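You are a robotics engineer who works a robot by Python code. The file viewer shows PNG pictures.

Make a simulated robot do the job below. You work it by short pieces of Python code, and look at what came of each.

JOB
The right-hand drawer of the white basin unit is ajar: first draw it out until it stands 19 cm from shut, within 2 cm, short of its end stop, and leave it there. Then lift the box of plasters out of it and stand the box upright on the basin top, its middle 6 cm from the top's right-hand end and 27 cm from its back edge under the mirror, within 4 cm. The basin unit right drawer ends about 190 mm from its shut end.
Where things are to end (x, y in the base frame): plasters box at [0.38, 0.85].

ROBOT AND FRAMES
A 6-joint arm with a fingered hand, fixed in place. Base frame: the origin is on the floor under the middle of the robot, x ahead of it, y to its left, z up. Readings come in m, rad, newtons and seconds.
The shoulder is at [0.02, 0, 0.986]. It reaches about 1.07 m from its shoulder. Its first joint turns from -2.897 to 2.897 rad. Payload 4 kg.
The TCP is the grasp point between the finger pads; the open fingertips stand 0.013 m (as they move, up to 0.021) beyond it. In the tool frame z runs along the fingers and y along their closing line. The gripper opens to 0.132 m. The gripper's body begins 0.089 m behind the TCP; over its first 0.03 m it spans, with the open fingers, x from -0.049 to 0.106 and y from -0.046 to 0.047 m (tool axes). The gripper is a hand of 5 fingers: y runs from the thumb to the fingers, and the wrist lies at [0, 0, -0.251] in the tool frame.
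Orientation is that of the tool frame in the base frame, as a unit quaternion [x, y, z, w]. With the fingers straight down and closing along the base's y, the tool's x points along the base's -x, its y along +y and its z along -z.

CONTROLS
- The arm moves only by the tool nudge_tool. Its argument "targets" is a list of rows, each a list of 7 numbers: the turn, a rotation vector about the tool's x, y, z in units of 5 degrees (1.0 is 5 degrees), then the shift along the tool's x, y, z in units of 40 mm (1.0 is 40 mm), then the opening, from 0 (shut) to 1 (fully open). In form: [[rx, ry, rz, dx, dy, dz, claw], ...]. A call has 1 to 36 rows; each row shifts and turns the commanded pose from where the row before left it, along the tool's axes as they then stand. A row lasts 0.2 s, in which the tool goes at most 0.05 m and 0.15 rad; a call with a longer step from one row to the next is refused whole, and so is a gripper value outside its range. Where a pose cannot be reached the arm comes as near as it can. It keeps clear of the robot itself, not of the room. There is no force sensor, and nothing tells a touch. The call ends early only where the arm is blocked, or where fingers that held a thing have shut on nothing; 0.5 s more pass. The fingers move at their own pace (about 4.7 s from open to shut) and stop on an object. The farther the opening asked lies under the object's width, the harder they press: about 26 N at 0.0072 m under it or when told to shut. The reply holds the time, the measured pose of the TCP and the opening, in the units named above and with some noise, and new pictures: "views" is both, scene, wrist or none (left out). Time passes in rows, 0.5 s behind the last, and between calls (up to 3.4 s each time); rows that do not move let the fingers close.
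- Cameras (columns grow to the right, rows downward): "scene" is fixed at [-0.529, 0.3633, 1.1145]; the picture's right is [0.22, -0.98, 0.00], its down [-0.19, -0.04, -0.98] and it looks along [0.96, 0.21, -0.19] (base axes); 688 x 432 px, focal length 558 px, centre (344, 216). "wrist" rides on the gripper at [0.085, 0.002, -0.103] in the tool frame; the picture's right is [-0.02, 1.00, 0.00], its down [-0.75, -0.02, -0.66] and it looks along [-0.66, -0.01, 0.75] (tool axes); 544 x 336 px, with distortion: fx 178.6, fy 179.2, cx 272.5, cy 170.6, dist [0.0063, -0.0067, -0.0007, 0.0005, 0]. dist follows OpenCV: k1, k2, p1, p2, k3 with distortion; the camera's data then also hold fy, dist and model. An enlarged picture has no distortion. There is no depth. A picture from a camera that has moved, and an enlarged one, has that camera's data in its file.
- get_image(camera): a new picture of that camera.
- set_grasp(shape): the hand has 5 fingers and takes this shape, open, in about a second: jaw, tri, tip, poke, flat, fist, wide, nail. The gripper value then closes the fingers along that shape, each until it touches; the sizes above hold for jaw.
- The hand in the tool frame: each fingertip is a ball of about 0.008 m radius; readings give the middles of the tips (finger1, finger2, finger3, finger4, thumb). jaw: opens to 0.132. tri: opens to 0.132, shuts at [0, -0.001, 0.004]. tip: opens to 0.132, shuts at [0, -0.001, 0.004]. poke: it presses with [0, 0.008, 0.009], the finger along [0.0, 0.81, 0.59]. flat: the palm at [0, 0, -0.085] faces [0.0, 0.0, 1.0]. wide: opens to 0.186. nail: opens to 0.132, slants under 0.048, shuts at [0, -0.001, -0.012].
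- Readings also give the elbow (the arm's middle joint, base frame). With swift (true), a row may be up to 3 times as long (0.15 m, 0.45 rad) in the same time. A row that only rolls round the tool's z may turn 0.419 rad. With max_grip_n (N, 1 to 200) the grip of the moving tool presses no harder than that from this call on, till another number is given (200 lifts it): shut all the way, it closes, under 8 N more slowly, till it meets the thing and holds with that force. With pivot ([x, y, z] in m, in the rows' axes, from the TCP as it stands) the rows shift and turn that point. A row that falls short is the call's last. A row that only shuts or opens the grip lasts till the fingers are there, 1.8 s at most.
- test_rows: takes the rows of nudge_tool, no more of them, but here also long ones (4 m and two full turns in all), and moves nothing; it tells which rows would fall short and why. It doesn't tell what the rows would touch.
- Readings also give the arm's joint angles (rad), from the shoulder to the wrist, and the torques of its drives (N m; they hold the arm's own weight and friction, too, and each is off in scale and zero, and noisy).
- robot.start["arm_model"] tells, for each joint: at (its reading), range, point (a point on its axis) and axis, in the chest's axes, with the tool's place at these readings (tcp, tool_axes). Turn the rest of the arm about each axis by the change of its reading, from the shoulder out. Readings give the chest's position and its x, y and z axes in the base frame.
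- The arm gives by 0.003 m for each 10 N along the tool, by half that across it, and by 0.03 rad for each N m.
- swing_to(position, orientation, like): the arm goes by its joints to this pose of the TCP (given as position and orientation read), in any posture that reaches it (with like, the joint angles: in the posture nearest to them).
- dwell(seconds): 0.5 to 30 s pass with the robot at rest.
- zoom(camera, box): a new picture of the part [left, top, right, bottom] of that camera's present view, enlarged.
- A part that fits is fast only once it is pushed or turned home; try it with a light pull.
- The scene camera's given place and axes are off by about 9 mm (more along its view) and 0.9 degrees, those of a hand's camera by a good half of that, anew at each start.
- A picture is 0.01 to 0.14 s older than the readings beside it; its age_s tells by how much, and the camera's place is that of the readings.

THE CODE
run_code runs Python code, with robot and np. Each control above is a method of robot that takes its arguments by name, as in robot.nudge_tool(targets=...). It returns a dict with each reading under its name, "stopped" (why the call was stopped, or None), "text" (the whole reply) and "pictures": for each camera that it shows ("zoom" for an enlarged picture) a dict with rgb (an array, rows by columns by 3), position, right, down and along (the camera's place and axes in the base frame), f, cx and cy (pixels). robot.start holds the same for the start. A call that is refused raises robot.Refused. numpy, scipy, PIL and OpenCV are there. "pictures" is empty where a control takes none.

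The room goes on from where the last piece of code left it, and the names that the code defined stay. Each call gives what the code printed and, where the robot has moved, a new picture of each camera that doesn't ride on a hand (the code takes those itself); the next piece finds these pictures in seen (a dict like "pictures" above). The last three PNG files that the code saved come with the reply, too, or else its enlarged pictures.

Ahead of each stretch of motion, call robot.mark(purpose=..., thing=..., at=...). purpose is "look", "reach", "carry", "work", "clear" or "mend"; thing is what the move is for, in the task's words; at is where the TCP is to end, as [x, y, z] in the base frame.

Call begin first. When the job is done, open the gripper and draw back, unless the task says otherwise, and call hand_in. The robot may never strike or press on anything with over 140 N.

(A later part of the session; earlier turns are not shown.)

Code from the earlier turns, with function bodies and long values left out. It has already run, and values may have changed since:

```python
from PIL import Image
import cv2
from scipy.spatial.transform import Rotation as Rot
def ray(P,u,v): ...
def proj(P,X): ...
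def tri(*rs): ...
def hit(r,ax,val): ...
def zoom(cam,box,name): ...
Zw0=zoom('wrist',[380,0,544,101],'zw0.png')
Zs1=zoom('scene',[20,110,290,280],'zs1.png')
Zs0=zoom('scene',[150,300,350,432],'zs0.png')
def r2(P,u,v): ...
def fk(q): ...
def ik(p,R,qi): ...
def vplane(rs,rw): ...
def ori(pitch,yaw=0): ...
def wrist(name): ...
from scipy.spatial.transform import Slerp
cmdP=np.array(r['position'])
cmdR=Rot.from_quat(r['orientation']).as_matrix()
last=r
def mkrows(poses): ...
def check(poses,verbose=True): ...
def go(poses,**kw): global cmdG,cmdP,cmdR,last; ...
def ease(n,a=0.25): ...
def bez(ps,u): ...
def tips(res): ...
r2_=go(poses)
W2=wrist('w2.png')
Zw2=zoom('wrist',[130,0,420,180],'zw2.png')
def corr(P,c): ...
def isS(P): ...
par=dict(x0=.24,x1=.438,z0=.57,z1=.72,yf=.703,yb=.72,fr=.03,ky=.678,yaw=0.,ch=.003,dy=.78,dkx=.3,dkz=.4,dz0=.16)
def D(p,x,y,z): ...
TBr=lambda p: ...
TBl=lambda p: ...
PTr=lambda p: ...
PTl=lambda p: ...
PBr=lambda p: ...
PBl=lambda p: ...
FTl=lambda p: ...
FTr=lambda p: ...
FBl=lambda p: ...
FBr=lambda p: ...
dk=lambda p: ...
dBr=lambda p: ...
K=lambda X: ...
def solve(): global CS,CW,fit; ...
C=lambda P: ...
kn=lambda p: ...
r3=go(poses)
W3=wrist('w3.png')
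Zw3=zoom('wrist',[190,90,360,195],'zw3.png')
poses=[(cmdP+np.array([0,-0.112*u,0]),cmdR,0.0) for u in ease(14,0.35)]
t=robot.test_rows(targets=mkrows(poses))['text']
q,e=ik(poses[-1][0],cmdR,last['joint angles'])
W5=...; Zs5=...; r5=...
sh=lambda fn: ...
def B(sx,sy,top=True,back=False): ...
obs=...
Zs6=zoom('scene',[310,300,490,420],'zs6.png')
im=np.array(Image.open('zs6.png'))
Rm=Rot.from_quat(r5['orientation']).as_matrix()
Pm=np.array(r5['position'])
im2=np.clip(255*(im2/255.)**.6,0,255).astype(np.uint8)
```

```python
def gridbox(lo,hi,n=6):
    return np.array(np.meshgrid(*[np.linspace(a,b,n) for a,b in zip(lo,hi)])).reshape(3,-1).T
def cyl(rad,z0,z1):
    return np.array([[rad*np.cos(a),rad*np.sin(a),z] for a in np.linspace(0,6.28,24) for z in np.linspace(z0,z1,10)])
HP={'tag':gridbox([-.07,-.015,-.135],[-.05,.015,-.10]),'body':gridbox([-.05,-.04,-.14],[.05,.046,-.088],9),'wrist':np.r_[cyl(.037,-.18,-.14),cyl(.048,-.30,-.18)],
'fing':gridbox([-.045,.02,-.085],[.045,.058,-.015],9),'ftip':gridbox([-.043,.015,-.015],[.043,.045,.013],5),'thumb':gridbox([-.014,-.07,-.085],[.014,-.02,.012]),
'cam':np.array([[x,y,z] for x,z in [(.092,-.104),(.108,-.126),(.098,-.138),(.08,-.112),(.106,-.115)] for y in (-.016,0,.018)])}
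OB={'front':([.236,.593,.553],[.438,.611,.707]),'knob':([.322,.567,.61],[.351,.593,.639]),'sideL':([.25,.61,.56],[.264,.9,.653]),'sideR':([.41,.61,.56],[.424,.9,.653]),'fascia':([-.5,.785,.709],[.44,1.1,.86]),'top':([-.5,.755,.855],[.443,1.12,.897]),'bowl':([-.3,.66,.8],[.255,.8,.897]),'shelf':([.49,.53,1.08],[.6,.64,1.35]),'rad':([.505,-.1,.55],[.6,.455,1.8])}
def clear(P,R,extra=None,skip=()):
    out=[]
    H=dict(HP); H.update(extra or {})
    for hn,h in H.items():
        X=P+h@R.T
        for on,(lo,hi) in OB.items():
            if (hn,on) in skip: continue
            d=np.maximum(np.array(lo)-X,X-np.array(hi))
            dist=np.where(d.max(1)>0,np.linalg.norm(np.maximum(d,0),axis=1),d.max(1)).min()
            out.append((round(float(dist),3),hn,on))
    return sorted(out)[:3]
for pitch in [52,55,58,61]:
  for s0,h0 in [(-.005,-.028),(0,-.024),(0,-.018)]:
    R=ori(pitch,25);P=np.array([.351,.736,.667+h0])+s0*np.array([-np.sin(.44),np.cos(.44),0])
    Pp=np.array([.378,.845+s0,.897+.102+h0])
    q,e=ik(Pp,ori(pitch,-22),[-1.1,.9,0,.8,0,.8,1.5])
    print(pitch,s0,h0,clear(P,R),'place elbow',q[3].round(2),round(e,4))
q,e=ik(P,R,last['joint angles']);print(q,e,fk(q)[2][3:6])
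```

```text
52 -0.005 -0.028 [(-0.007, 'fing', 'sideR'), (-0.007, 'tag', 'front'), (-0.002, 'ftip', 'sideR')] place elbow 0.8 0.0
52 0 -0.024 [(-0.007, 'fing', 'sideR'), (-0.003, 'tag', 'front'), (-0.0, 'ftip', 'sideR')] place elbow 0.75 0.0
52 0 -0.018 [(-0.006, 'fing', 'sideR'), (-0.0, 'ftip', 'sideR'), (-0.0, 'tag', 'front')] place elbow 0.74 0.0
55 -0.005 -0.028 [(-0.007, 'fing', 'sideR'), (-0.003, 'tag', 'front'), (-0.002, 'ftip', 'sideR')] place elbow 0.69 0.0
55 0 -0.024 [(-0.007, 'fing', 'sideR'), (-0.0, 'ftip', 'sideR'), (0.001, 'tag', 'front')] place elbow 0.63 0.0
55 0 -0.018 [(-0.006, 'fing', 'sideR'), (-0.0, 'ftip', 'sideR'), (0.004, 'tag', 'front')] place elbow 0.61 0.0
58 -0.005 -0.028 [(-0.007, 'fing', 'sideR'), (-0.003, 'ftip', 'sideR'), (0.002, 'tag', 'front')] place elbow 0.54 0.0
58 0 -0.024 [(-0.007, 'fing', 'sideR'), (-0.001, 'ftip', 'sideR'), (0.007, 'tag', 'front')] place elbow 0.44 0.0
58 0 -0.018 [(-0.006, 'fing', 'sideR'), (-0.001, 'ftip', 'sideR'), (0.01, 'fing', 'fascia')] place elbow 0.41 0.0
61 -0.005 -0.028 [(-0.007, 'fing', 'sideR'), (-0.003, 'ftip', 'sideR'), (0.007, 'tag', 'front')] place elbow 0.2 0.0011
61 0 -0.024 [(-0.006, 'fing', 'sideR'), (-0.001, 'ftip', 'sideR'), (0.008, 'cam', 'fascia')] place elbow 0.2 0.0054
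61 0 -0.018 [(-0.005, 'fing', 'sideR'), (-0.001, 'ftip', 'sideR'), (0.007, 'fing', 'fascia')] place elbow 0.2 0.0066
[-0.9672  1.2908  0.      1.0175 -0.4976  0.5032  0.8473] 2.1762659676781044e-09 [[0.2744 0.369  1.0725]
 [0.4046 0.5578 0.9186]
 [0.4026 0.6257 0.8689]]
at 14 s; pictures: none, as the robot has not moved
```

```python
def intool(res,P,uv,xt):
    R=Rot.from_quat(res['orientation']).as_matrix();p=np.array(res['position'])
    o,d=r2(C(P),*uv);return hit((R.T@(o-p),R.T@d),0,xt)
print('f2 .055',intool(r2_,W2,(700,295),.022),intool(r2_,W2,(770,370),.022))
print('f2 .045',intool(r3,W3,(687,292),.022),intool(r3,W3,(760,368),.022))
print('f2 .0',intool(r5,W5,(619,289),.022),intool(r5,W5,(696,355),.022))
print('th .045',intool(r3,W3,(425,326),.012),intool(r3,W3,(336,396),.013))
for uv in [(800,48),(853,48),(815,2),(868,2),(745,48),(230,52),(203,52),(300,50)]: print(uv,hit(r2(C(Zw2),*uv),2,.652))
for uv in [(450,421),(600,418),(480,378),(432,457),(555,490),(580,455)]: print(uv,hit(r2(C(Zw0),*uv),2,.652))
HPj=dict(HP)
HP['fing']=gridbox([-.022,.02,-.085],[.022,.06,-.015],9);HP['ftip']=gridbox([-.02,.024,-.015],[.02,.045,.011],5)
HP['thumb']=gridbox([-.012,-.07,-.085],[.012,-.023,.012])
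HP['spare']=gridbox([-.043,.06,-.05],[.043,.111,-.005],6)
Rg=ori(57,25); Pg=np.array([.351,.736,.645]); Ppre=Pg-0.13*Rg[:,2]
sl=Slerp([0,1],Rot.from_matrix([cmdR,Rg]))
ctrl=[cmdP,(0.336,0.50,0.66),(0.335,0.50,0.80),(0.36,0.62,0.81),Ppre]
ss=lambda t:(lambda u:u*u*(3-2*u))(np.clip(t,0,1))
poses=[(bez(ctrl,u),ori(22+35*ss(u/0.85),25*ss((u-.35)/.65)),0.34) for u in ease(16,0.25)]
for P,R,g in poses: print(P,clear(P,R))
check(poses)
```

```text
f2 .055 [ 0.022   0.049  -0.0152] [ 0.022   0.0557 -0.047 ]
f2 .045 [ 0.022   0.045  -0.0154] [ 0.022   0.0529 -0.0478]
f2 .0 [ 0.022   0.0222 -0.0162] [ 0.022   0.0365 -0.045 ]
th .045 [ 0.012  -0.0369 -0.0195] [ 0.013  -0.0518 -0.0491]
(800, 48) [0.435  0.8452 0.652 ]
(853, 48) [0.4543 0.8451 0.652 ]
(815, 2) [0.4457 0.877  0.652 ]
(868, 2) [0.4661 0.8769 0.652 ]
(745, 48) [0.4148 0.8453 0.652 ]
(230, 52) [0.2252 0.8437 0.652 ]
(203, 52) [0.2152 0.8438 0.652 ]
(300, 50) [0.2509 0.8449 0.652 ]
(450, 421) [0.4168 0.7729 0.652 ]
(600, 418) [0.4157 0.8451 0.652 ]
(480, 378) [0.3991 0.7753 0.652 ]
(432, 457) [0.4324 0.7744 0.652 ]
(555, 490) [0.4473 0.8464 0.652 ]
(580, 455) [0.4316 0.8473 0.652 ]
[0.3355 0.57   0.6284] [(0.005, 'ftip', 'front'), (0.007, 'thumb', 'front'), (0.009, 'ftip', 'knob')]
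[0.3356 0.5616 0.6335] [(0.009, 'ftip', 'knob'), (0.009, 'thumb', 'knob'), (0.014, 'ftip', 'front')]
[0.3357 0.5496 0.6443] [(0.011, 'ftip', 'knob'), (0.011, 'thumb', 'knob'), (0.025, 'ftip', 'front')]
[0.336  0.5372 0.6627] [(0.027, 'thumb', 'knob'), (0.028, 'ftip', 'knob'), (0.037, 'ftip', 'front')]
[0.3369 0.5294 0.6865] [(0.044, 'ftip', 'front'), (0.046, 'ftip', 'knob'), (0.046, 'thumb', 'knob')]
[0.3385 0.5284 0.7109] [(0.047, 'ftip', 'front'), (0.048, 'thumb', 'front'), (0.056, 'spare', 'rad')]
[0.341  0.5339 0.734 ] [(0.051, 'thumb', 'front'), (0.052, 'ftip', 'front'), (0.054, 'spare', 'rad')]
[0.3444 0.5453 0.7538] [(0.054, 'ftip', 'front'), (0.055, 'spare', 'rad'), (0.056, 'thumb', 'front')]
[0.3488 0.5618 0.7691] [(0.053, 'ftip', 'front'), (0.057, 'thumb', 'front'), (0.065, 'spare', 'front')]
[0.3541 0.5823 0.7789] [(0.052, 'ftip', 'front'), (0.058, 'thumb', 'front'), (0.059, 'spare', 'front')]
[0.3601 0.6053 0.7824] [(0.049, 'wrist', 'rad'), (0.055, 'ftip', 'front'), (0.055, 'spare', 'front')]
[0.3668 0.6292 0.7794] [(0.038, 'wrist', 'rad'), (0.053, 'spare', 'front'), (0.053, 'wrist', 'shelf')]
[0.373  0.6494 0.7714] [(0.039, 'wrist', 'rad'), (0.048, 'thumb', 'front'), (0.049, 'wrist', 'shelf')]
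[0.3774 0.6625 0.7627] [(0.043, 'thumb', 'front'), (0.043, 'wrist', 'rad'), (0.052, 'spare', 'fascia')]
[0.38   0.6696 0.7563] [(0.042, 'thumb', 'front'), (0.046, 'spare', 'fascia'), (0.047, 'wrist', 'rad')]
[0.3809 0.6718 0.754 ] [(0.041, 'thumb', 'front'), (0.044, 'spare', 'fascia'), (0.048, 'wrist', 'rad')]
n 16 max step 0.02507066540774098 rot 0.10796012740856027
0 [0.336 0.57  0.628] [-0.65  1.38  1.89 -1.19 -0.65  0.13] 0.0 el [0.38 0.27 1.03] j5 [0.39 0.28 0.75] handx 0.447
2 [0.336 0.55  0.644] [-0.61  1.34  1.97 -1.19 -0.63  0.09] 0.0 el [0.39 0.26 1.05] j5 [0.39 0.26 0.77] handx 0.447
4 [0.337 0.529 0.686] [-0.61  1.16  2.09 -1.03 -0.59  0.22] 0.0 el [0.38 0.25 1.13] j5 [0.38 0.25 0.85] handx 0.448
6 [0.341 0.534 0.734] [-0.69  0.94  2.1  -0.73 -0.43  0.54] 0.0 el [0.32 0.25 1.22] j5 [0.37 0.29 0.95] handx 0.452
8 [0.349 0.562 0.769] [-0.76  0.83  1.93 -0.56 -0.08  0.72] 0.0 el [0.28 0.25 1.26] j5 [0.38 0.35 1.02] handx 0.464
10 [0.36  0.605 0.782] [-0.82  0.86  1.67 -0.53  0.24  0.75] 0.0 el [0.27 0.27 1.25] j5 [0.4  0.41 1.05] handx 0.478
12 [0.373 0.649 0.771] [-0.84  0.98  1.42 -0.57  0.42  0.75] 0.0 el [0.29 0.3  1.21] j5 [0.43 0.46 1.03] handx 0.49
14 [0.38  0.67  0.756] [-0.85  1.04  1.31 -0.59  0.46  0.77] 0.0 el [0.29 0.31 1.18] j5 [0.44 0.48 1.02] handx 0.497
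15 [0.381 0.672 0.754] [-0.85  1.05  1.29 -0.59  0.46  0.77] 0.0 el [0.29 0.31 1.18] j5 [0.44 0.48 1.01] handx 0.498
every row is in reach
fingertips at the last pose, as now bent (base frame): [[0.443, 0.733, 0.774], [0.381, 0.686, 0.758], [0.398, 0.671, 0.745], [0.461, 0.678, 0.734], [0.363, 0.664, 0.754]]
at 14 s; pictures: scene
```

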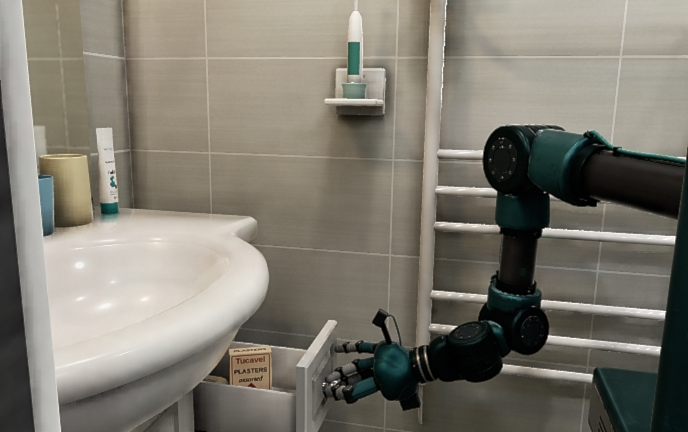

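```python
Ppre=np.array([0.358,0.68,0.752])
ctrl=[cmdP,(0.336,0.50,0.66),(0.33,0.50,0.80),(0.345,0.62,0.81),Ppre]
poses=[(bez(ctrl,u),ori(22+35*ss(u/0.85),20*ss((u-.35)/.65)),0.32) for u in ease(15,0.25)]
print(sorted([clear(P,R)[0] for P,R,g in poses[3:]])[:3], fk(ik(*poses[-1][:2],last['joint angles'])[0])[2][4])
robot.mark(purpose='clear',thing='knob of the right-hand drawer',at=cmdP.tolist())
r6=go([(cmdP,cmdR,0.32)])
if r6['gripper_width']>0.036:
    robot.mark(purpose='reach',thing='box of plasters',at=Pg.tolist())
    r7=go(poses)
    W7=wrist('w7.png')
    Zw7=zoom('wrist',[130,0,420,180],'zw7.png')
    Zs7=zoom('scene',[180,300,390,432],'zs7.png')
```

```text
[(0.032, 'thumb', 'knob'), (0.037, 'spare', 'fascia'), (0.04, 'spare', 'fascia')] [0.407  0.4868 1.0167]
t: 15.2
position: [0.3343, 0.573, 0.6277]
orientation: [0.587, 0.586, 0.395, -0.396]
gripper_width: 0.0432
shape: tri
fingertips: [[0.0345, 0.1027, -0.0124], [0.0116, 0.0292, 0.005], [-0.0117, 0.0292, 0.0054], [-0.0347, 0.0984, -0.0094], [0.0001, -0.032, 0.0024]]
joint angles: [-0.656, 1.384, 0.0, 1.885, -1.183, -0.654, 0.14]
joint torques: [0.28, -28.82, -0.1, -1.13, -2.42, -0.2, -0.01]
elbow: [0.3804, 0.2806, 1.0304]
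joints allow a turn about the tool's z of: [2.793, -3.142]
chest position: [-0.0007, 0.0009, 0.9846]
chest axes: [[1.0, 0.0, 0.0], [0.0, 1.0, 0.0], [0.0, 0.0, 1.0]]
err [-0.0012 -0.      0.0007] [-0.0133  0.1124 -0.0219]
t: 18.7
position: [0.3567, 0.6796, 0.7522]
orientation: [0.551, 0.785, 0.161, -0.233]
gripper_width: 0.0431
shape: tri
fingertips: [[0.0345, 0.1027, -0.0124], [0.0116, 0.0292, 0.005], [-0.0117, 0.0292, 0.0054], [-0.035, 0.1027, -0.012], [0.0001, -0.032, 0.0024]]
joint angles: [-0.899, 1.011, 0.0, 1.391, -0.52, 0.363, 0.836]
joint torques: [-0.15, -32.14, -0.33, -7.05, -0.95, -0.63, -0.03]
elbow: [0.2712, 0.3197, 1.1957]
joints allow a turn about the tool's z of: [2.094, -3.84]
chest position: [-0.0007, 0.0009, 0.9846]
chest axes: [[1.0, 0.0, 0.0], [0.0, 1.0, 0.0], [0.0, 0.0, 1.0]]
err [-0.0013 -0.0004  0.0002] [-0.1695  0.182  -0.0631]
at 19 s; pictures: scene, w7.png, zw7.png, zs7.png
```

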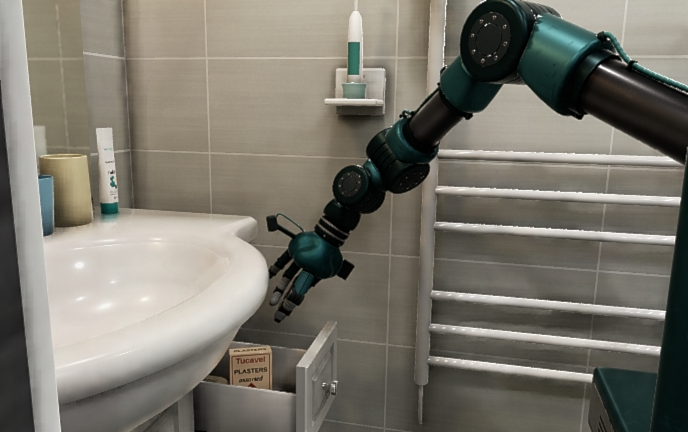

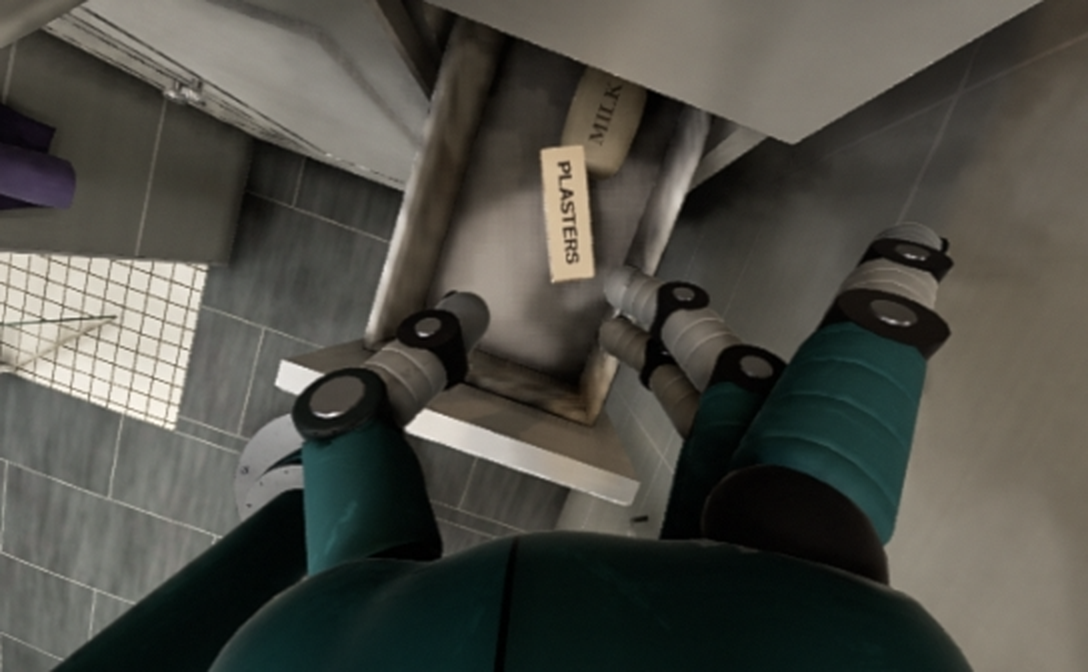

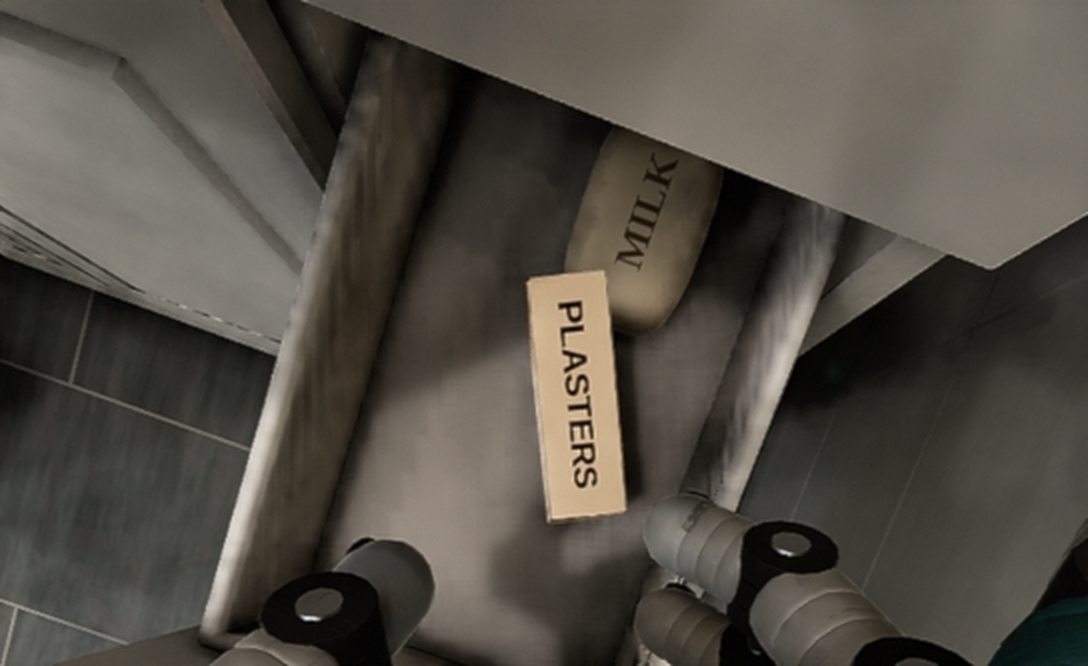

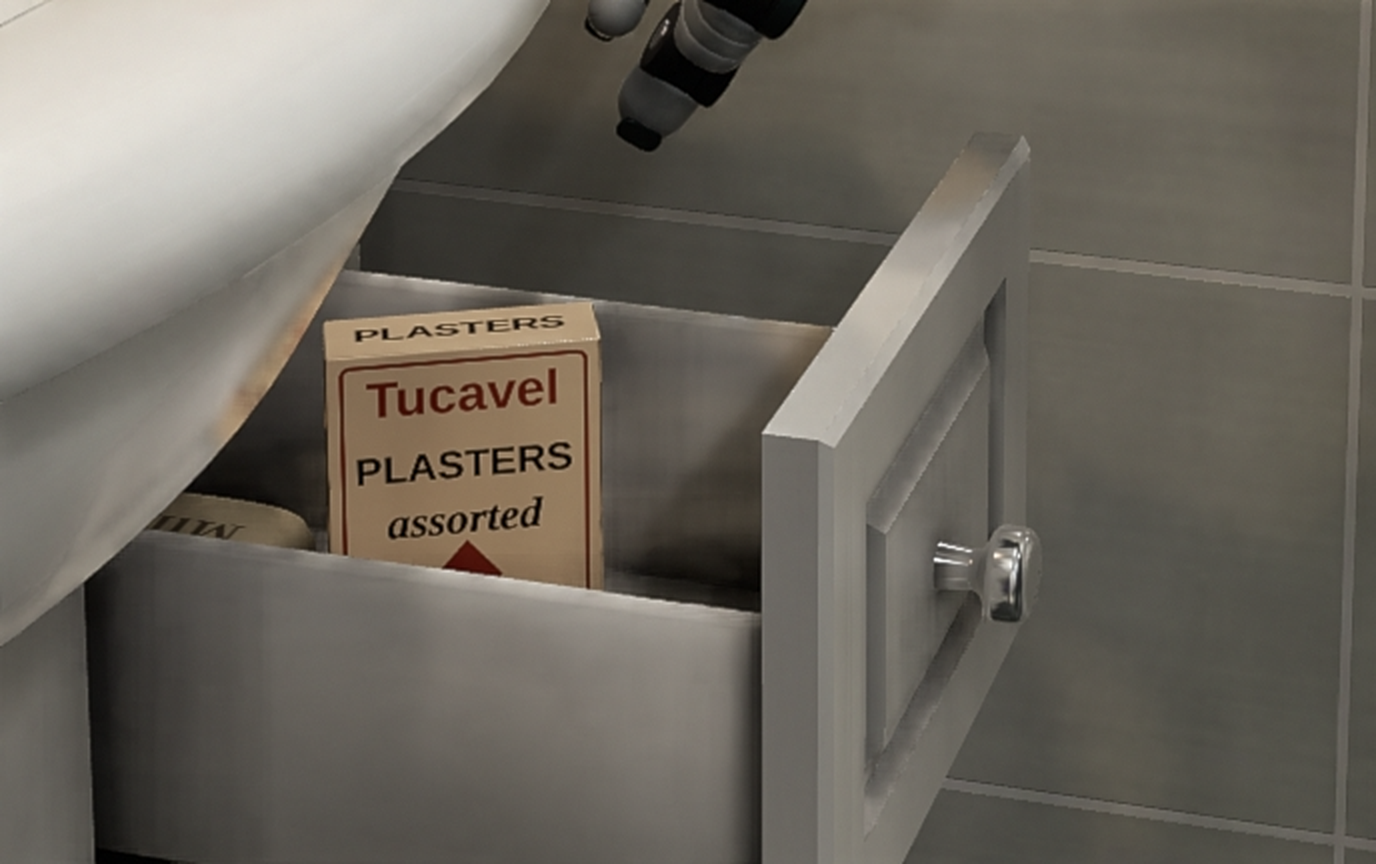

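```python
T7=tips(r7)
par.update(fx=.44,fy=.79,fz=.71)
FC=lambda p:np.array([p['fx'],p['fy'],p['fz']])
obs+=[(Zw7,(526,278),B(-1,1),1),(Zw7,(605,269),B(1,1),1),(Zw7,(627,513),B(1,-1),1),(Zw7,(548,522),B(-1,-1),1),
(Zw7,(991,269),FC,1),(Zw0,(556,501),FC,1),(W7,(281,359),sh(TBl),1.5),(W7,(640,482),sh(TBr),1.5),(Zs7,(652,103),K(T7[4]),3),(Zs7,(615,8),K(T7[2]),3)]
solve()
print('face now',fit['yf']-fit['pull'])
print('fascia',hit(r2(C(Zw7),310,3),2,fit['fz']),hit(r2(C(Zw7),620,125),2,fit['fz']))
print('middle door edge',hit(r2(C(Zw7),205,0),0,fit['x0']-.006),hit(r2(C(Zw7),322,190),0,fit['x0']-.006), vplane(r2(C(Zs0),318,700),r2(C(Zw7),262,92)))
for uv in [(845,214),(738,510),(825,208),(722,500),(372,32),(200,630),(215,632)]: print(uv,hit(r2(C(Zw7),*uv),2,.650))
print(hit(r2(C(W7),594,425),1,fit['yb']-fit['pull']),hit(r2(C(Zw7),200,640),1,fit['yb']-fit['pull']))
print('side near',hit(r2(C(Zs5),700,612),0,.255),'far',hit(r2(C(Zs5),800,323),0,.419))
print(hit(r2(C(Zs1),1170,541),0,0.44),hit(r2(C(Zs1),590,503),0,0.44))
```

```text
[ 0.0003 -0.0118 -0.0221  0.0055  0.0108 -0.0059] [-0.0035  0.0062 -0.0174 -0.0001  0.0054 -0.0024]
{'x0': (0.2366, 0.0008), 'x1': (0.4377, 0.0007), 'z0': (0.5527, 0.0009), 'z1': (0.7067, 0.0007), 'yf': (0.7063, 0.0006), 'yb': (0.7235, 0.0006), 'fr': (0.0304, 0.0002), 'ky': (0.6806, 0.0008), 'yaw': (0.0064, 0.0024), 'ch': (0.0029, 0.0001), 'dy': (0.7864, 0.0037), 'dkx': (0.2791, 0.0015), 'dkz': (0.3453, 0.0083), 'dz0': (0.0136, 0.0119), 'kx': (0.3371, 0.0009), 'kz': (0.6234, 0.0011), 'pull': (0.1133, 0.0003), 'bx': (0.351, 0.0008), 'by': (0.7355, 0.0005), 'bz': (0.6672, 0.0008), 'bw': (0.0755, 0.0005), 'bt': (0.0255, 0.0005), 'ba': (0.4477, 0.0068), 'bz0': (0.5635, 0.0021), 'fx': (0.4392, 0.0013), 'fy': (0.7918, 0.0017), 'fz': (0.7109, 0.0026)}
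[0.3 0.4 0.1 0.6 1.9 0.4 0.7 0.5 0.8 0.7 1.3 0.9 0.3 0.9 0.8 1.  0.3 0.4
 1.1 1.1 1.7 0.8 0.3 0.7 0.4 1.1 1.4 1.6 0.5 1.  0.6 1.3 1.4 1.1 0.6 1.1
 0.8 1.  1.7 2.3 2.4 2.2 1.9 0.4 1.1 1.2 0.8 2.5 2.2 2.3 2.9 0.1 0.9 1.3
 0.6 1.3 0.6 0.3 0.7 1.  0.4 1.3 0.5 0.7 0.9 1.1 1.1 0.1 0.3 1.6 1.3 0.1
 9.1]
face now 0.5930075029593809
fascia [0.2593 0.7909 0.7109] [0.3393 0.7911 0.7109]
middle door edge [0.2306 0.7865 0.7041] [0.2306 0.7852 0.6141] [0.2308 0.786  0.6702]
(845, 214) [0.4145 0.8252 0.65  ]
(738, 510) [0.4184 0.7227 0.65  ]
(825, 208) [0.4075 0.8247 0.65  ]
(722, 500) [0.4117 0.724  0.65  ]
(372, 32) [0.2481 0.8237 0.65  ]
(200, 630) [0.2486 0.6147 0.65  ]
(215, 632) [0.254  0.6159 0.65  ]
[0.4199 0.6102 0.6409] [0.2485 0.6102 0.6475]
side near [0.255  0.6318 0.6475] far [0.419  0.6581 0.6489]
[0.44   0.7706 0.897 ] [0.44   1.016  0.8965]
at 19 s; pictures: none, as the robot has not moved
```

```python
obs.pop();
def sph(c,r):
    v=np.array([[a,b,c_] for a in(-1,-.5,0,.5,1) for b in(-1,-.5,0,.5,1) for c_ in(-1,-.5,0,.5,1) if max(abs(a),abs(b),abs(c_))==1]);return np.array(c)+r*v/np.linalg.norm(v,axis=1)[:,None]
def fingers(w):
    yt=w/2+.008;J=[(yt,.005,.008),(yt+.015,-.0155,.0095),(.0365+.68*(yt-.0065),-.047,.011),(.02,-.085,.011)]
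    out=[]
    for x in(-.035,-.012,.012,.035):
        for a,b in zip(J,J[1:]):
            for t in (0,.5): 
                c=np.array(a)*(1-t)+np.array(b)*t;out.append(sph([x,c[0],c[1]],c[2]))
    return np.vstack(out)
HP.pop('spare');HP.pop('ftip');HP['fing']=fingers(.036)
OB['fascia']=([-.5,.79,.709],[.44,1.1,.86]);OB['sideR']=([.41,.61,.56],[.42,.9,.648]);OB['sideL']=([.248,.61,.56],[.26,.9,.648])
Rg=ori(57,24);Pg=np.array([.3494,.737,.646]);sd=np.array([-np.sin(.447),np.cos(.447),0])
Pab=Pg-0.04*sd+[0,0,.064]
ctrl2=[Pab,Pg-0.004*sd+[0,0,.03],Pg]
for u in np.linspace(0,1,9):
    P=bez(ctrl2,u);print(P,clear(P-[.0013,0,0],Rg))
```

```text
[0.3667 0.7009 0.71  ] [(0.023, 'cam', 'top'), (0.032, 'fing', 'sideR'), (0.041, 'fing', 'fascia')]
[0.363  0.7086 0.7016] [(0.015, 'cam', 'top'), (0.025, 'fing', 'sideR'), (0.034, 'fing', 'fascia')]
[0.3598 0.7154 0.6932] [(0.011, 'cam', 'top'), (0.02, 'fing', 'sideR'), (0.027, 'fing', 'fascia')]
[0.357  0.7212 0.6851] [(0.008, 'cam', 'top'), (0.016, 'fing', 'sideR'), (0.022, 'fing', 'fascia')]
[0.3546 0.7262 0.677 ] [(0.011, 'fing', 'sideR'), (0.014, 'cam', 'top'), (0.017, 'tag', 'front')]
[0.3526 0.7302 0.6691] [(0.007, 'fing', 'sideR'), (0.012, 'tag', 'front'), (0.016, 'fing', 'fascia')]
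[0.3511 0.7334 0.6613] [(0.001, 'fing', 'sideR'), (0.011, 'tag', 'front'), (0.017, 'fing', 'fascia')]
[0.35   0.7356 0.6536] [(-0.001, 'fing', 'sideR'), (0.009, 'tag', 'front'), (0.017, 'fing', 'fascia')]
[0.3494 0.737  0.646 ] [(-0.003, 'fing', 'sideR'), (0.007, 'tag', 'front'), (0.016, 'body', 'front')]
at 19 s; pictures: none, as the robot has not moved
```

```python
Bc=np.array([.351,.7355,.6153]);BR=Rot.from_euler('z',.4477).as_matrix();Bh=np.array([.01275,.0378,.0519])
def boxgap(P,R,pts):
    X=(P+pts@R.T-Bc)@BR;d=np.abs(X)-Bh
    return round(float(np.where(d.max(1)>0,np.linalg.norm(np.maximum(d,0),axis=1),d.max(1)).min()),4)
for yaw in [25,22,19]:
  for roll in [0,5,9]:
    R=Rot.from_rotvec(-np.radians(roll)*sd).as_matrix()@ori(57,yaw)
    for off in [-.003,-.001,.001]:
        P=np.array([.351,.7355,.646])+.002*sd+off*BR[:,0]
        print(yaw,roll,off,'fgap',boxgap(P,R,HP['fing']),'tgap',boxgap(P,R,np.r_[sph([0,-.028,.003],.01),sph([0,-.033,-.0195],.011)]),clear(P,R))
```

```text
25 0 -0.003 fgap 0.0019 tgap 0.0082 [(-0.003, 'fing', 'sideR'), (0.006, 'tag', 'front'), (0.016, 'body', 'front')]
25 0 -0.001 fgap 0.0039 tgap 0.0062 [(-0.004, 'fing', 'sideR'), (0.007, 'tag', 'front'), (0.016, 'body', 'front')]
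25 0 0.001 fgap 0.0059 tgap 0.0042 [(-0.004, 'fing', 'sideR'), (0.008, 'tag', 'front'), (0.017, 'body', 'front')]
25 5 -0.003 fgap 0.0012 tgap 0.0079 [(-0.0, 'fing', 'sideR'), (0.003, 'tag', 'front'), (0.012, 'body', 'front')]
25 5 -0.001 fgap 0.0032 tgap 0.0059 [(-0.002, 'fing', 'sideR'), (0.004, 'tag', 'front'), (0.013, 'body', 'front')]
25 5 0.001 fgap 0.0052 tgap 0.0039 [(-0.004, 'fing', 'sideR'), (0.005, 'tag', 'front'), (0.013, 'body', 'front')]
25 9 -0.003 fgap 0.0001 tgap 0.0076 [(-0.0, 'fing', 'sideR'), (0.002, 'tag', 'front'), (0.008, 'body', 'front')]
25 9 -0.001 fgap 0.0021 tgap 0.0056 [(-0.002, 'fing', 'sideR'), (0.002, 'tag', 'front'), (0.009, 'body', 'front')]
25 9 0.001 fgap 0.0041 tgap 0.0036 [(-0.003, 'fing', 'sideR'), (0.003, 'tag', 'front'), (0.009, 'body', 'front')]
22 0 -0.003 fgap 0.0005 tgap 0.0081 [(-0.003, 'fing', 'sideR'), (0.005, 'tag', 'front'), (0.015, 'body', 'front')]
22 0 -0.001 fgap 0.0025 tgap 0.0061 [(-0.003, 'fing', 'sideR'), (0.005, 'tag', 'front'), (0.016, 'body', 'front')]
22 0 0.001 fgap 0.0045 tgap 0.0041 [(-0.004, 'fing', 'sideR'), (0.006, 'tag', 'front'), (0.017, 'body', 'front')]
22 5 -0.003 fgap 0.0025 tgap 0.0078 [(-0.0, 'fing', 'sideR'), (0.002, 'tag', 'front'), (0.011, 'body', 'front')]
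22 5 -0.001 fgap 0.0045 tgap 0.0058 [(-0.001, 'fing', 'sideR'), (0.002, 'tag', 'front'), (0.012, 'body', 'front')]
22 5 0.001 fgap 0.0065 tgap 0.0038 [(-0.003, 'fing', 'sideR'), (0.003, 'tag', 'front'), (0.013, 'body', 'front')]
22 9 -0.003 fgap 0.0017 tgap 0.0075 [(-0.0, 'tag', 'front'), (0.001, 'fing', 'sideR'), (0.007, 'body', 'front')]
22 9 -0.001 fgap 0.0037 tgap 0.0055 [(-0.001, 'fing', 'sideR'), (0.001, 'tag', 'front'), (0.008, 'body', 'front')]
22 9 0.001 fgap 0.0057 tgap 0.0035 [(-0.003, 'fing', 'sideR'), (0.001, 'tag', 'front'), (0.009, 'body', 'front')]
19 0 -0.003 fgap -0.001 tgap 0.0079 [(-0.002, 'fing', 'sideR'), (0.003, 'tag', 'front'), (0.015, 'body', 'front')]
19 0 -0.001 fgap 0.001 tgap 0.0059 [(-0.003, 'fing', 'sideR'), (0.004, 'tag', 'front'), (0.016, 'body', 'front')]
19 0 0.001 fgap 0.003 tgap 0.0039 [(-0.003, 'fing', 'sideR'), (0.005, 'tag', 'front'), (0.017, 'body', 'front')]
19 5 -0.003 fgap 0.001 tgap 0.0077 [(-0.0, 'tag', 'front'), (0.001, 'fing', 'sideR'), (0.011, 'body', 'front')]
19 5 -0.001 fgap 0.003 tgap 0.0057 [(-0.001, 'fing', 'sideR'), (0.001, 'tag', 'front'), (0.012, 'body', 'front')]
19 5 0.001 fgap 0.005 tgap 0.0037 [(-0.002, 'fing', 'sideR'), (0.002, 'tag', 'front'), (0.012, 'body', 'front')]
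19 9 -0.003 fgap 0.0025 tgap 0.0073 [(-0.002, 'tag', 'front'), (0.002, 'fing', 'sideR'), (0.007, 'body', 'front')]
19 9 -0.001 fgap 0.0045 tgap 0.0053 [(-0.001, 'tag', 'front'), (-0.0, 'fing', 'sideR'), (0.007, 'body', 'front')]
19 9 0.001 fgap 0.0065 tgap 0.0033 [(-0.002, 'fing', 'sideR'), (-0.0, 'tag', 'front'), (0.008, 'body', 'front')]
at 19 s; pictures: none, as the robot has not moved
```

```python
print('spare',intool(r7,W7,(912,252),.044),intool(r7,W7,(893,313),.045),'drifted',intool(r5,W5,(842,237),.044),intool(r5,W5,(862,302),.045))
def chain(xs,J):
    return np.vstack([sph([x,*(np.array(a)*(1-t)+np.array(b)*t)[:2]],a[2]*(1-t)+b[2]*t) for x in xs for a,b in zip(J,J[1:]) for t in (0,.33,.66)])
def act(w):
    yt=w/2+.008;return chain((-.012,.012),[(yt,.005,.008),(yt+.015,-.0155,.0095),(.0365+.68*(yt-.0065),-.047,.011),(.02,-.09,.011)])
SP=chain((-.035,.035),[(.103,-.012,.008),(.086,-.028,.0095),(.06,-.054,.011),(.02,-.09,.011)])
SPd=chain((-.035,.035),[(.088,-.002,.008),(.078,-.023,.0095),(.057,-.052,.011),(.02,-.09,.011)])
OB['carcass']=([.42,.803,.1],[.44,1.1,.71])
HP['fing']=act(.04);HP['spare']=SP;HP['spare_d']=SPd
def clear(P,R,extra=None,skip=(),n=4):
    out=[];H=dict(HP);H.update(extra or {})
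    for hn,h in H.items():
        X=P+h@R.T
        for on,(lo,hi) in OB.items():
            if (hn,on) in skip: continue
            d=np.maximum(np.array(lo)-X,X-np.array(hi))
            out.append((round(float(np.where(d.max(1)>0,np.linalg.norm(np.maximum(d,0),axis=1),d.max(1)).min()),3),hn,on))
    return sorted(out)[:n]
for yaw in [25,22,19]:
  for pitch in [57,59]:
    for s0 in [0,-.004,-.008]:
        R=ori(pitch,yaw);P=np.array([.351,.7355,.650])+s0*sd
        print(yaw,pitch,s0,boxgap(P,R,HP['fing']),clear(P,R))
```

```text
spare [ 0.044   0.0887 -0.0315] [ 0.045   0.0652 -0.0569] drifted [ 0.044   0.0696 -0.0284] [ 0.045   0.0558 -0.0559]
25 57 0 0.0072 [(-0.005, 'spare', 'carcass'), (-0.002, 'spare_d', 'carcass'), (0.005, 'fing', 'sideR'), (0.006, 'spare', 'fascia')]
25 57 -0.004 0.0072 [(-0.001, 'spare', 'carcass'), (0.0, 'spare_d', 'carcass'), (0.004, 'fing', 'sideR'), (0.005, 'tag', 'front')]
25 57 -0.008 0.0072 [(0.002, 'tag', 'front'), (0.003, 'fing', 'sideR'), (0.003, 'spare', 'carcass'), (0.004, 'spare_d', 'carcass')]
25 59 0 0.0072 [(-0.006, 'spare', 'carcass'), (-0.003, 'spare_d', 'carcass'), (0.006, 'fing', 'sideR'), (0.006, 'spare', 'fascia')]
25 59 -0.004 0.0072 [(-0.002, 'spare', 'carcass'), (-0.0, 'spare_d', 'carcass'), (0.005, 'fing', 'sideR'), (0.008, 'spare', 'fascia')]
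25 59 -0.008 0.0072 [(0.002, 'spare', 'carcass'), (0.003, 'fing', 'sideR'), (0.003, 'spare_d', 'carcass'), (0.006, 'tag', 'front')]
22 57 0 0.0067 [(-0.0, 'spare', 'carcass'), (0.0, 'spare_d', 'carcass'), (0.006, 'fing', 'sideR'), (0.007, 'tag', 'front')]
22 57 -0.004 0.0067 [(0.003, 'spare', 'carcass'), (0.003, 'tag', 'front'), (0.004, 'fing', 'sideR'), (0.004, 'spare_d', 'carcass')]
22 57 -0.008 0.0067 [(0.0, 'tag', 'front'), (0.003, 'fing', 'sideR'), (0.007, 'spare', 'carcass'), (0.008, 'spare_d', 'carcass')]
22 59 0 0.0067 [(-0.001, 'spare', 'carcass'), (-0.0, 'spare_d', 'carcass'), (0.006, 'fing', 'sideR'), (0.008, 'spare', 'fascia')]
22 59 -0.004 0.0067 [(0.002, 'spare', 'carcass'), (0.003, 'spare_d', 'carcass'), (0.005, 'fing', 'sideR'), (0.007, 'tag', 'front')]
22 59 -0.008 0.0067 [(0.003, 'fing', 'sideR'), (0.005, 'tag', 'front'), (0.006, 'spare', 'carcass'), (0.007, 'spare_d', 'carcass')]
19 57 0 0.0063 [(0.004, 'spare_d', 'carcass'), (0.005, 'spare', 'carcass'), (0.005, 'tag', 'front'), (0.006, 'fing', 'sideR')]
19 57 -0.004 0.0063 [(0.002, 'tag', 'front'), (0.004, 'fing', 'sideR'), (0.008, 'spare', 'carcass'), (0.008, 'spare_d', 'carcass')]
19 57 -0.008 0.0063 [(0.0, 'tag', 'front'), (0.003, 'fing', 'sideR'), (0.01, 'spare_d', 'sideR'), (0.011, 'body', 'front')]
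19 59 0 0.0062 [(0.004, 'spare', 'carcass'), (0.004, 'spare_d', 'carcass'), (0.006, 'fing', 'sideR'), (0.008, 'spare_d', 'sideR')]
19 59 -0.004 0.0062 [(0.005, 'fing', 'sideR'), (0.006, 'tag', 'front'), (0.007, 'spare_d', 'carcass'), (0.008, 'spare', 'carcass')]
19 59 -0.008 0.0062 [(0.004, 'fing', 'sideR'), (0.004, 'tag', 'front'), (0.011, 'spare', 'carcass'), (0.011, 'spare_d', 'carcass')]
at 19 s; pictures: none, as the robot has not moved
```

```python
Rg=ori(58.5,19);Pg=np.array([.3535,.7319,.651])
sl=Slerp([0,1],Rot.from_matrix([cmdR,Rg]))
ctrl=[cmdP,(0.368,0.695,0.70),Pg-0.015*sd+[0,0,.02],Pg]
poses=[(bez(ctrl,u),sl(min(u,1)).as_matrix(),0.32) for u in ease(11,0.35)]
spd=HP.pop('spare_d');HP['fing']=act(.043)
TH=np.r_[sph([0,-.032,.003],.01),sph([0,-.037,-.0195],.011)]
for P,R,g in poses:
    P=P-[.0013,0,0];print(P,boxgap(P,R,HP['fing']),boxgap(P,R,TH),clear(P,R,n=3))
check(poses,False)
```

```text
[0.3572 0.6808 0.7492] 0.0675 0.0782 [(0.044, 'cam', 'top'), (0.044, 'thumb', 'bowl'), (0.045, 'spare', 'fascia')]
[0.3586 0.6834 0.741 ] 0.0593 0.0697 [(0.041, 'cam', 'top'), (0.043, 'spare', 'fascia'), (0.047, 'thumb', 'bowl')]
[0.3602 0.6879 0.7283] 0.0464 0.0565 [(0.036, 'cam', 'top'), (0.039, 'spare', 'fascia'), (0.045, 'thumb', 'front')]
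[0.3613 0.6947 0.7122] 0.0302 0.0406 [(0.028, 'cam', 'top'), (0.032, 'spare', 'fascia'), (0.043, 'thumb', 'front')]
[0.3612 0.7026 0.6966] 0.0149 0.026 [(0.021, 'cam', 'top'), (0.025, 'spare', 'fascia'), (0.034, 'fing', 'sideR')]
[0.3599 0.7104 0.6829] 0.0063 0.0157 [(0.017, 'cam', 'top'), (0.017, 'spare', 'fascia'), (0.023, 'fing', 'sideR')]
[0.3578 0.7181 0.671 ] 0.0063 0.0105 [(0.012, 'spare', 'fascia'), (0.012, 'tag', 'front'), (0.016, 'body', 'front')]
[0.3554 0.7246 0.6616] 0.007 0.0097 [(0.004, 'tag', 'front'), (0.01, 'fing', 'sideR'), (0.012, 'spare', 'fascia')]
[0.3536 0.7288 0.6555] 0.0072 0.0095 [(0.005, 'tag', 'front'), (0.007, 'fing', 'sideR'), (0.011, 'spare', 'carcass')]
[0.3526 0.7312 0.6521] 0.0072 0.0094 [(0.005, 'fing', 'sideR'), (0.006, 'tag', 'front'), (0.008, 'spare', 'carcass')]
[0.3522 0.7319 0.651 ] 0.0072 0.0094 [(0.005, 'fing', 'sideR'), (0.006, 'tag', 'front'), (0.008, 'spare', 'carcass')]
n 11 max step 0.017531509663633975 rot 0.004396978662954607
every row is in reach
fingertips at the last pose, as now bent (base frame): [[0.441, 0.787, 0.681], [0.376, 0.753, 0.654], [0.382, 0.733, 0.642], [0.462, 0.731, 0.644], [0.322, 0.722, 0.65]]
at 19 s; pictures: scene
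```

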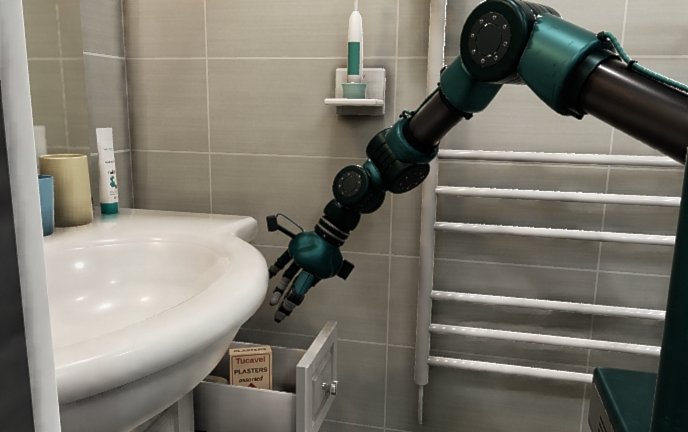

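```python
ctrl=[cmdP,(0.369,0.695,0.705),Pg-0.011*sd+[0,0,.021],Pg]
poses=[(bez(ctrl,u),sl(min(u,1)).as_matrix(),0.32) for u in ease(11,0.35)]
print(sorted([clear(P-[.0013,0,0],R)[0] for P,R,g in poses])[:4])
robot.mark(purpose='reach',thing='box of plasters',at=Pg.tolist())
r8=go(poses)
W8=wrist('w8.png')
Zs8=zoom('scene',[160,240,440,420],'zs8.png')
```

```text
[(0.005, 'fing', 'sideR'), (0.005, 'fing', 'sideR'), (0.005, 'tag', 'front'), (0.005, 'tag', 'front')]
t: 21.3
position: [0.3524, 0.732, 0.6515]
orientation: [0.558, 0.783, 0.159, -0.223]
gripper_width: 0.0431
shape: tri
fingertips: [[0.0345, 0.1027, -0.0124], [0.0116, 0.0292, 0.005], [-0.0117, 0.0292, 0.0054], [-0.035, 0.1027, -0.012], [0.0001, -0.032, 0.0024]]
joint angles: [-0.962, 1.248, 0.0, 1.14, -0.471, 0.363, 0.888]
joint torques: [-0.08, -34.92, -0.19, -7.41, -0.89, -0.72, -0.01]
elbow: [0.2763, 0.3649, 1.0933]
joints allow a turn about the tool's z of: [2.094, -3.84]
chest position: [-0.0007, 0.0009, 0.9846]
chest axes: [[1.0, 0.0, 0.0], [0.0, 1.0, 0.0], [0.0, 0.0, 1.0]]
err [-0.0011  0.0001  0.0005] [0.2853 0.0907 0.0473]
at 21 s; pictures: scene, w8.png, zs8.png
```

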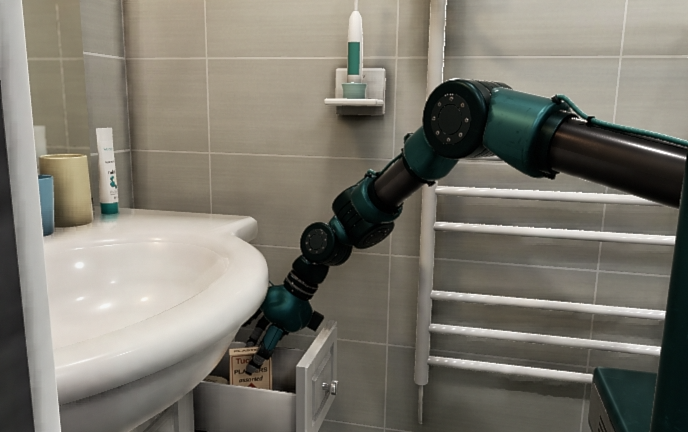

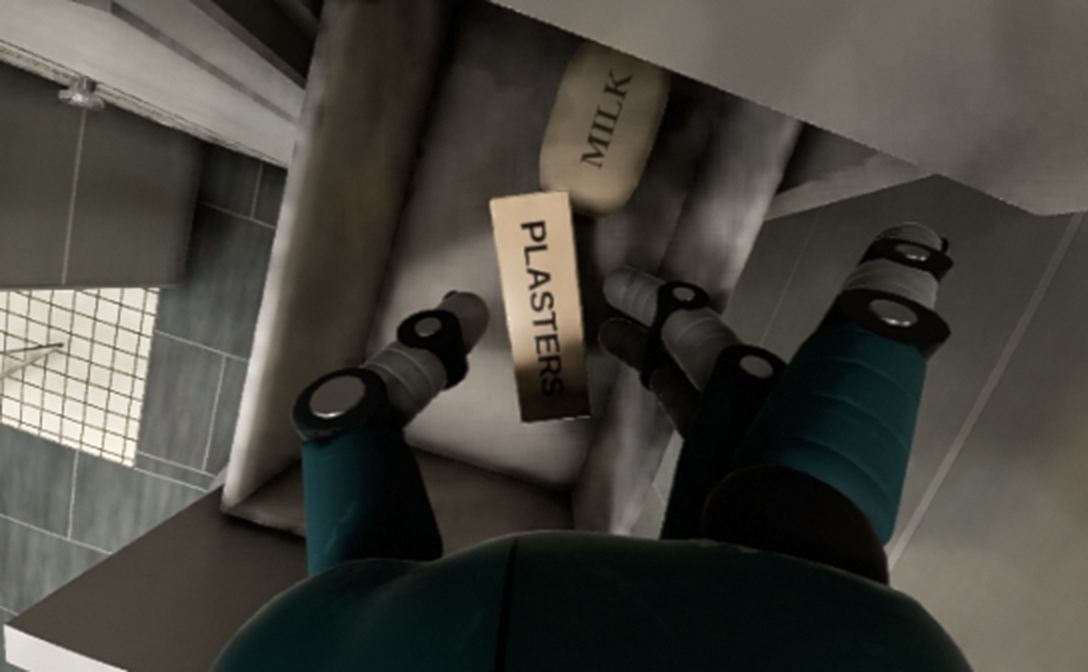

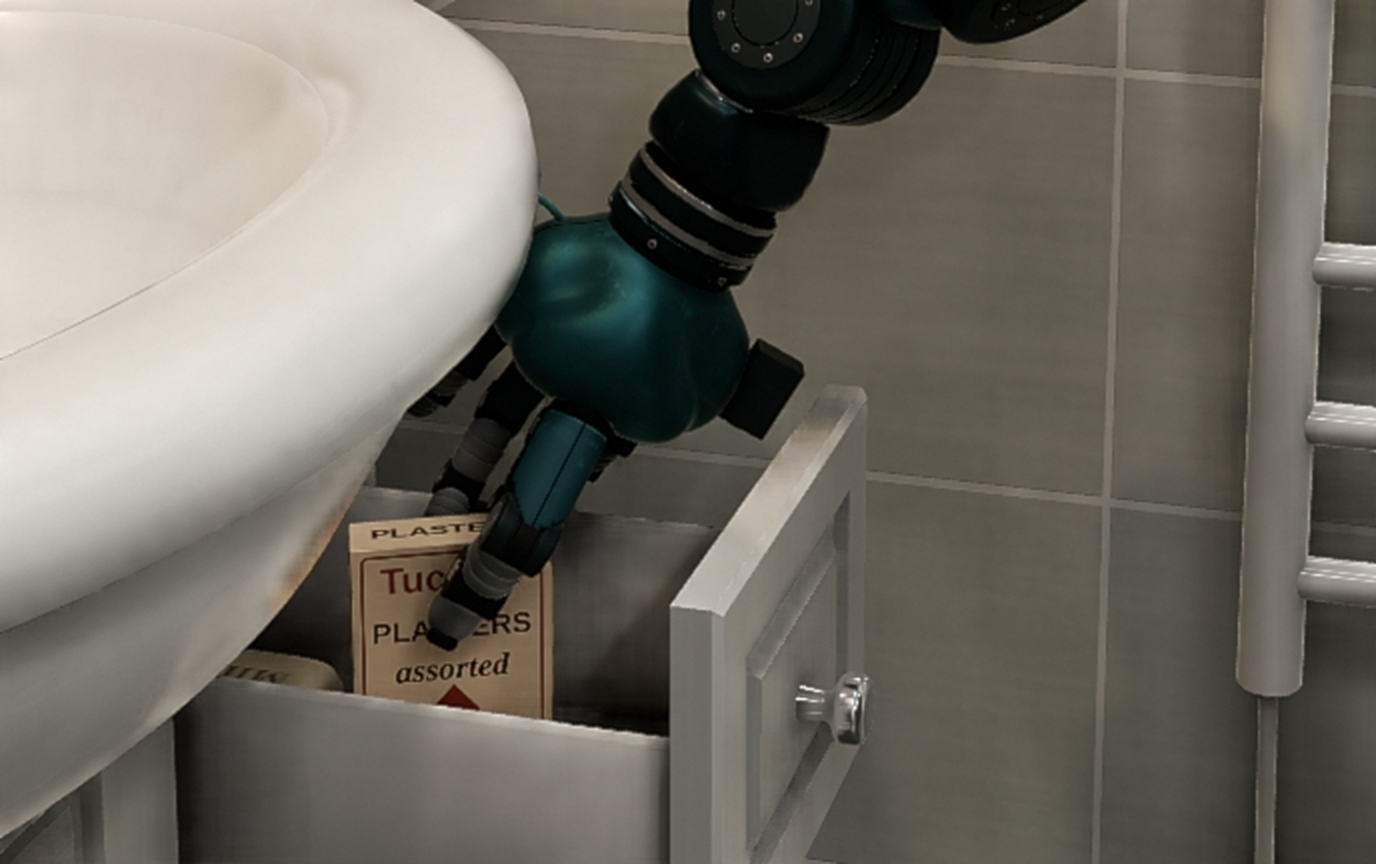

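```python
r9=go([(cmdP,cmdR,0.13)],max_grip_n=10)
W9=wrist('w9.png')
Zw9=zoom('wrist',[160,80,385,220],'zw9.png')
Zs9=zoom('scene',[180,300,390,432],'zs9.png')
```

```text
t: 22.8
position: [0.3524, 0.7319, 0.6515]
orientation: [0.558, 0.783, 0.159, -0.223]
gripper_width: 0.023
shape: tri
fingertips: [[0.0347, 0.0924, -0.0038], [0.0125, 0.0174, 0.0045], [-0.012, 0.0184, 0.005], [-0.0343, 0.0931, -0.004], [-0.0005, -0.0213, 0.0016]]
joint angles: [-0.962, 1.248, 0.0, 1.14, -0.471, 0.361, 0.888]
joint torques: [-0.03, -34.44, -0.26, -8.06, -1.0, -0.67, 0.02]
elbow: [0.2745, 0.3646, 1.093]
joints allow a turn about the tool's z of: [2.094, -3.84]
chest position: [-0.0007, 0.0009, 0.9846]
chest axes: [[1.0, 0.0, 0.0], [0.0, 1.0, 0.0], [0.0, 0.0, 1.0]]
err [-0.0011  0.      0.0005] [0.2853 0.0907 0.0473]
at 23 s; pictures: scene, w9.png, zw9.png, zs9.png
```

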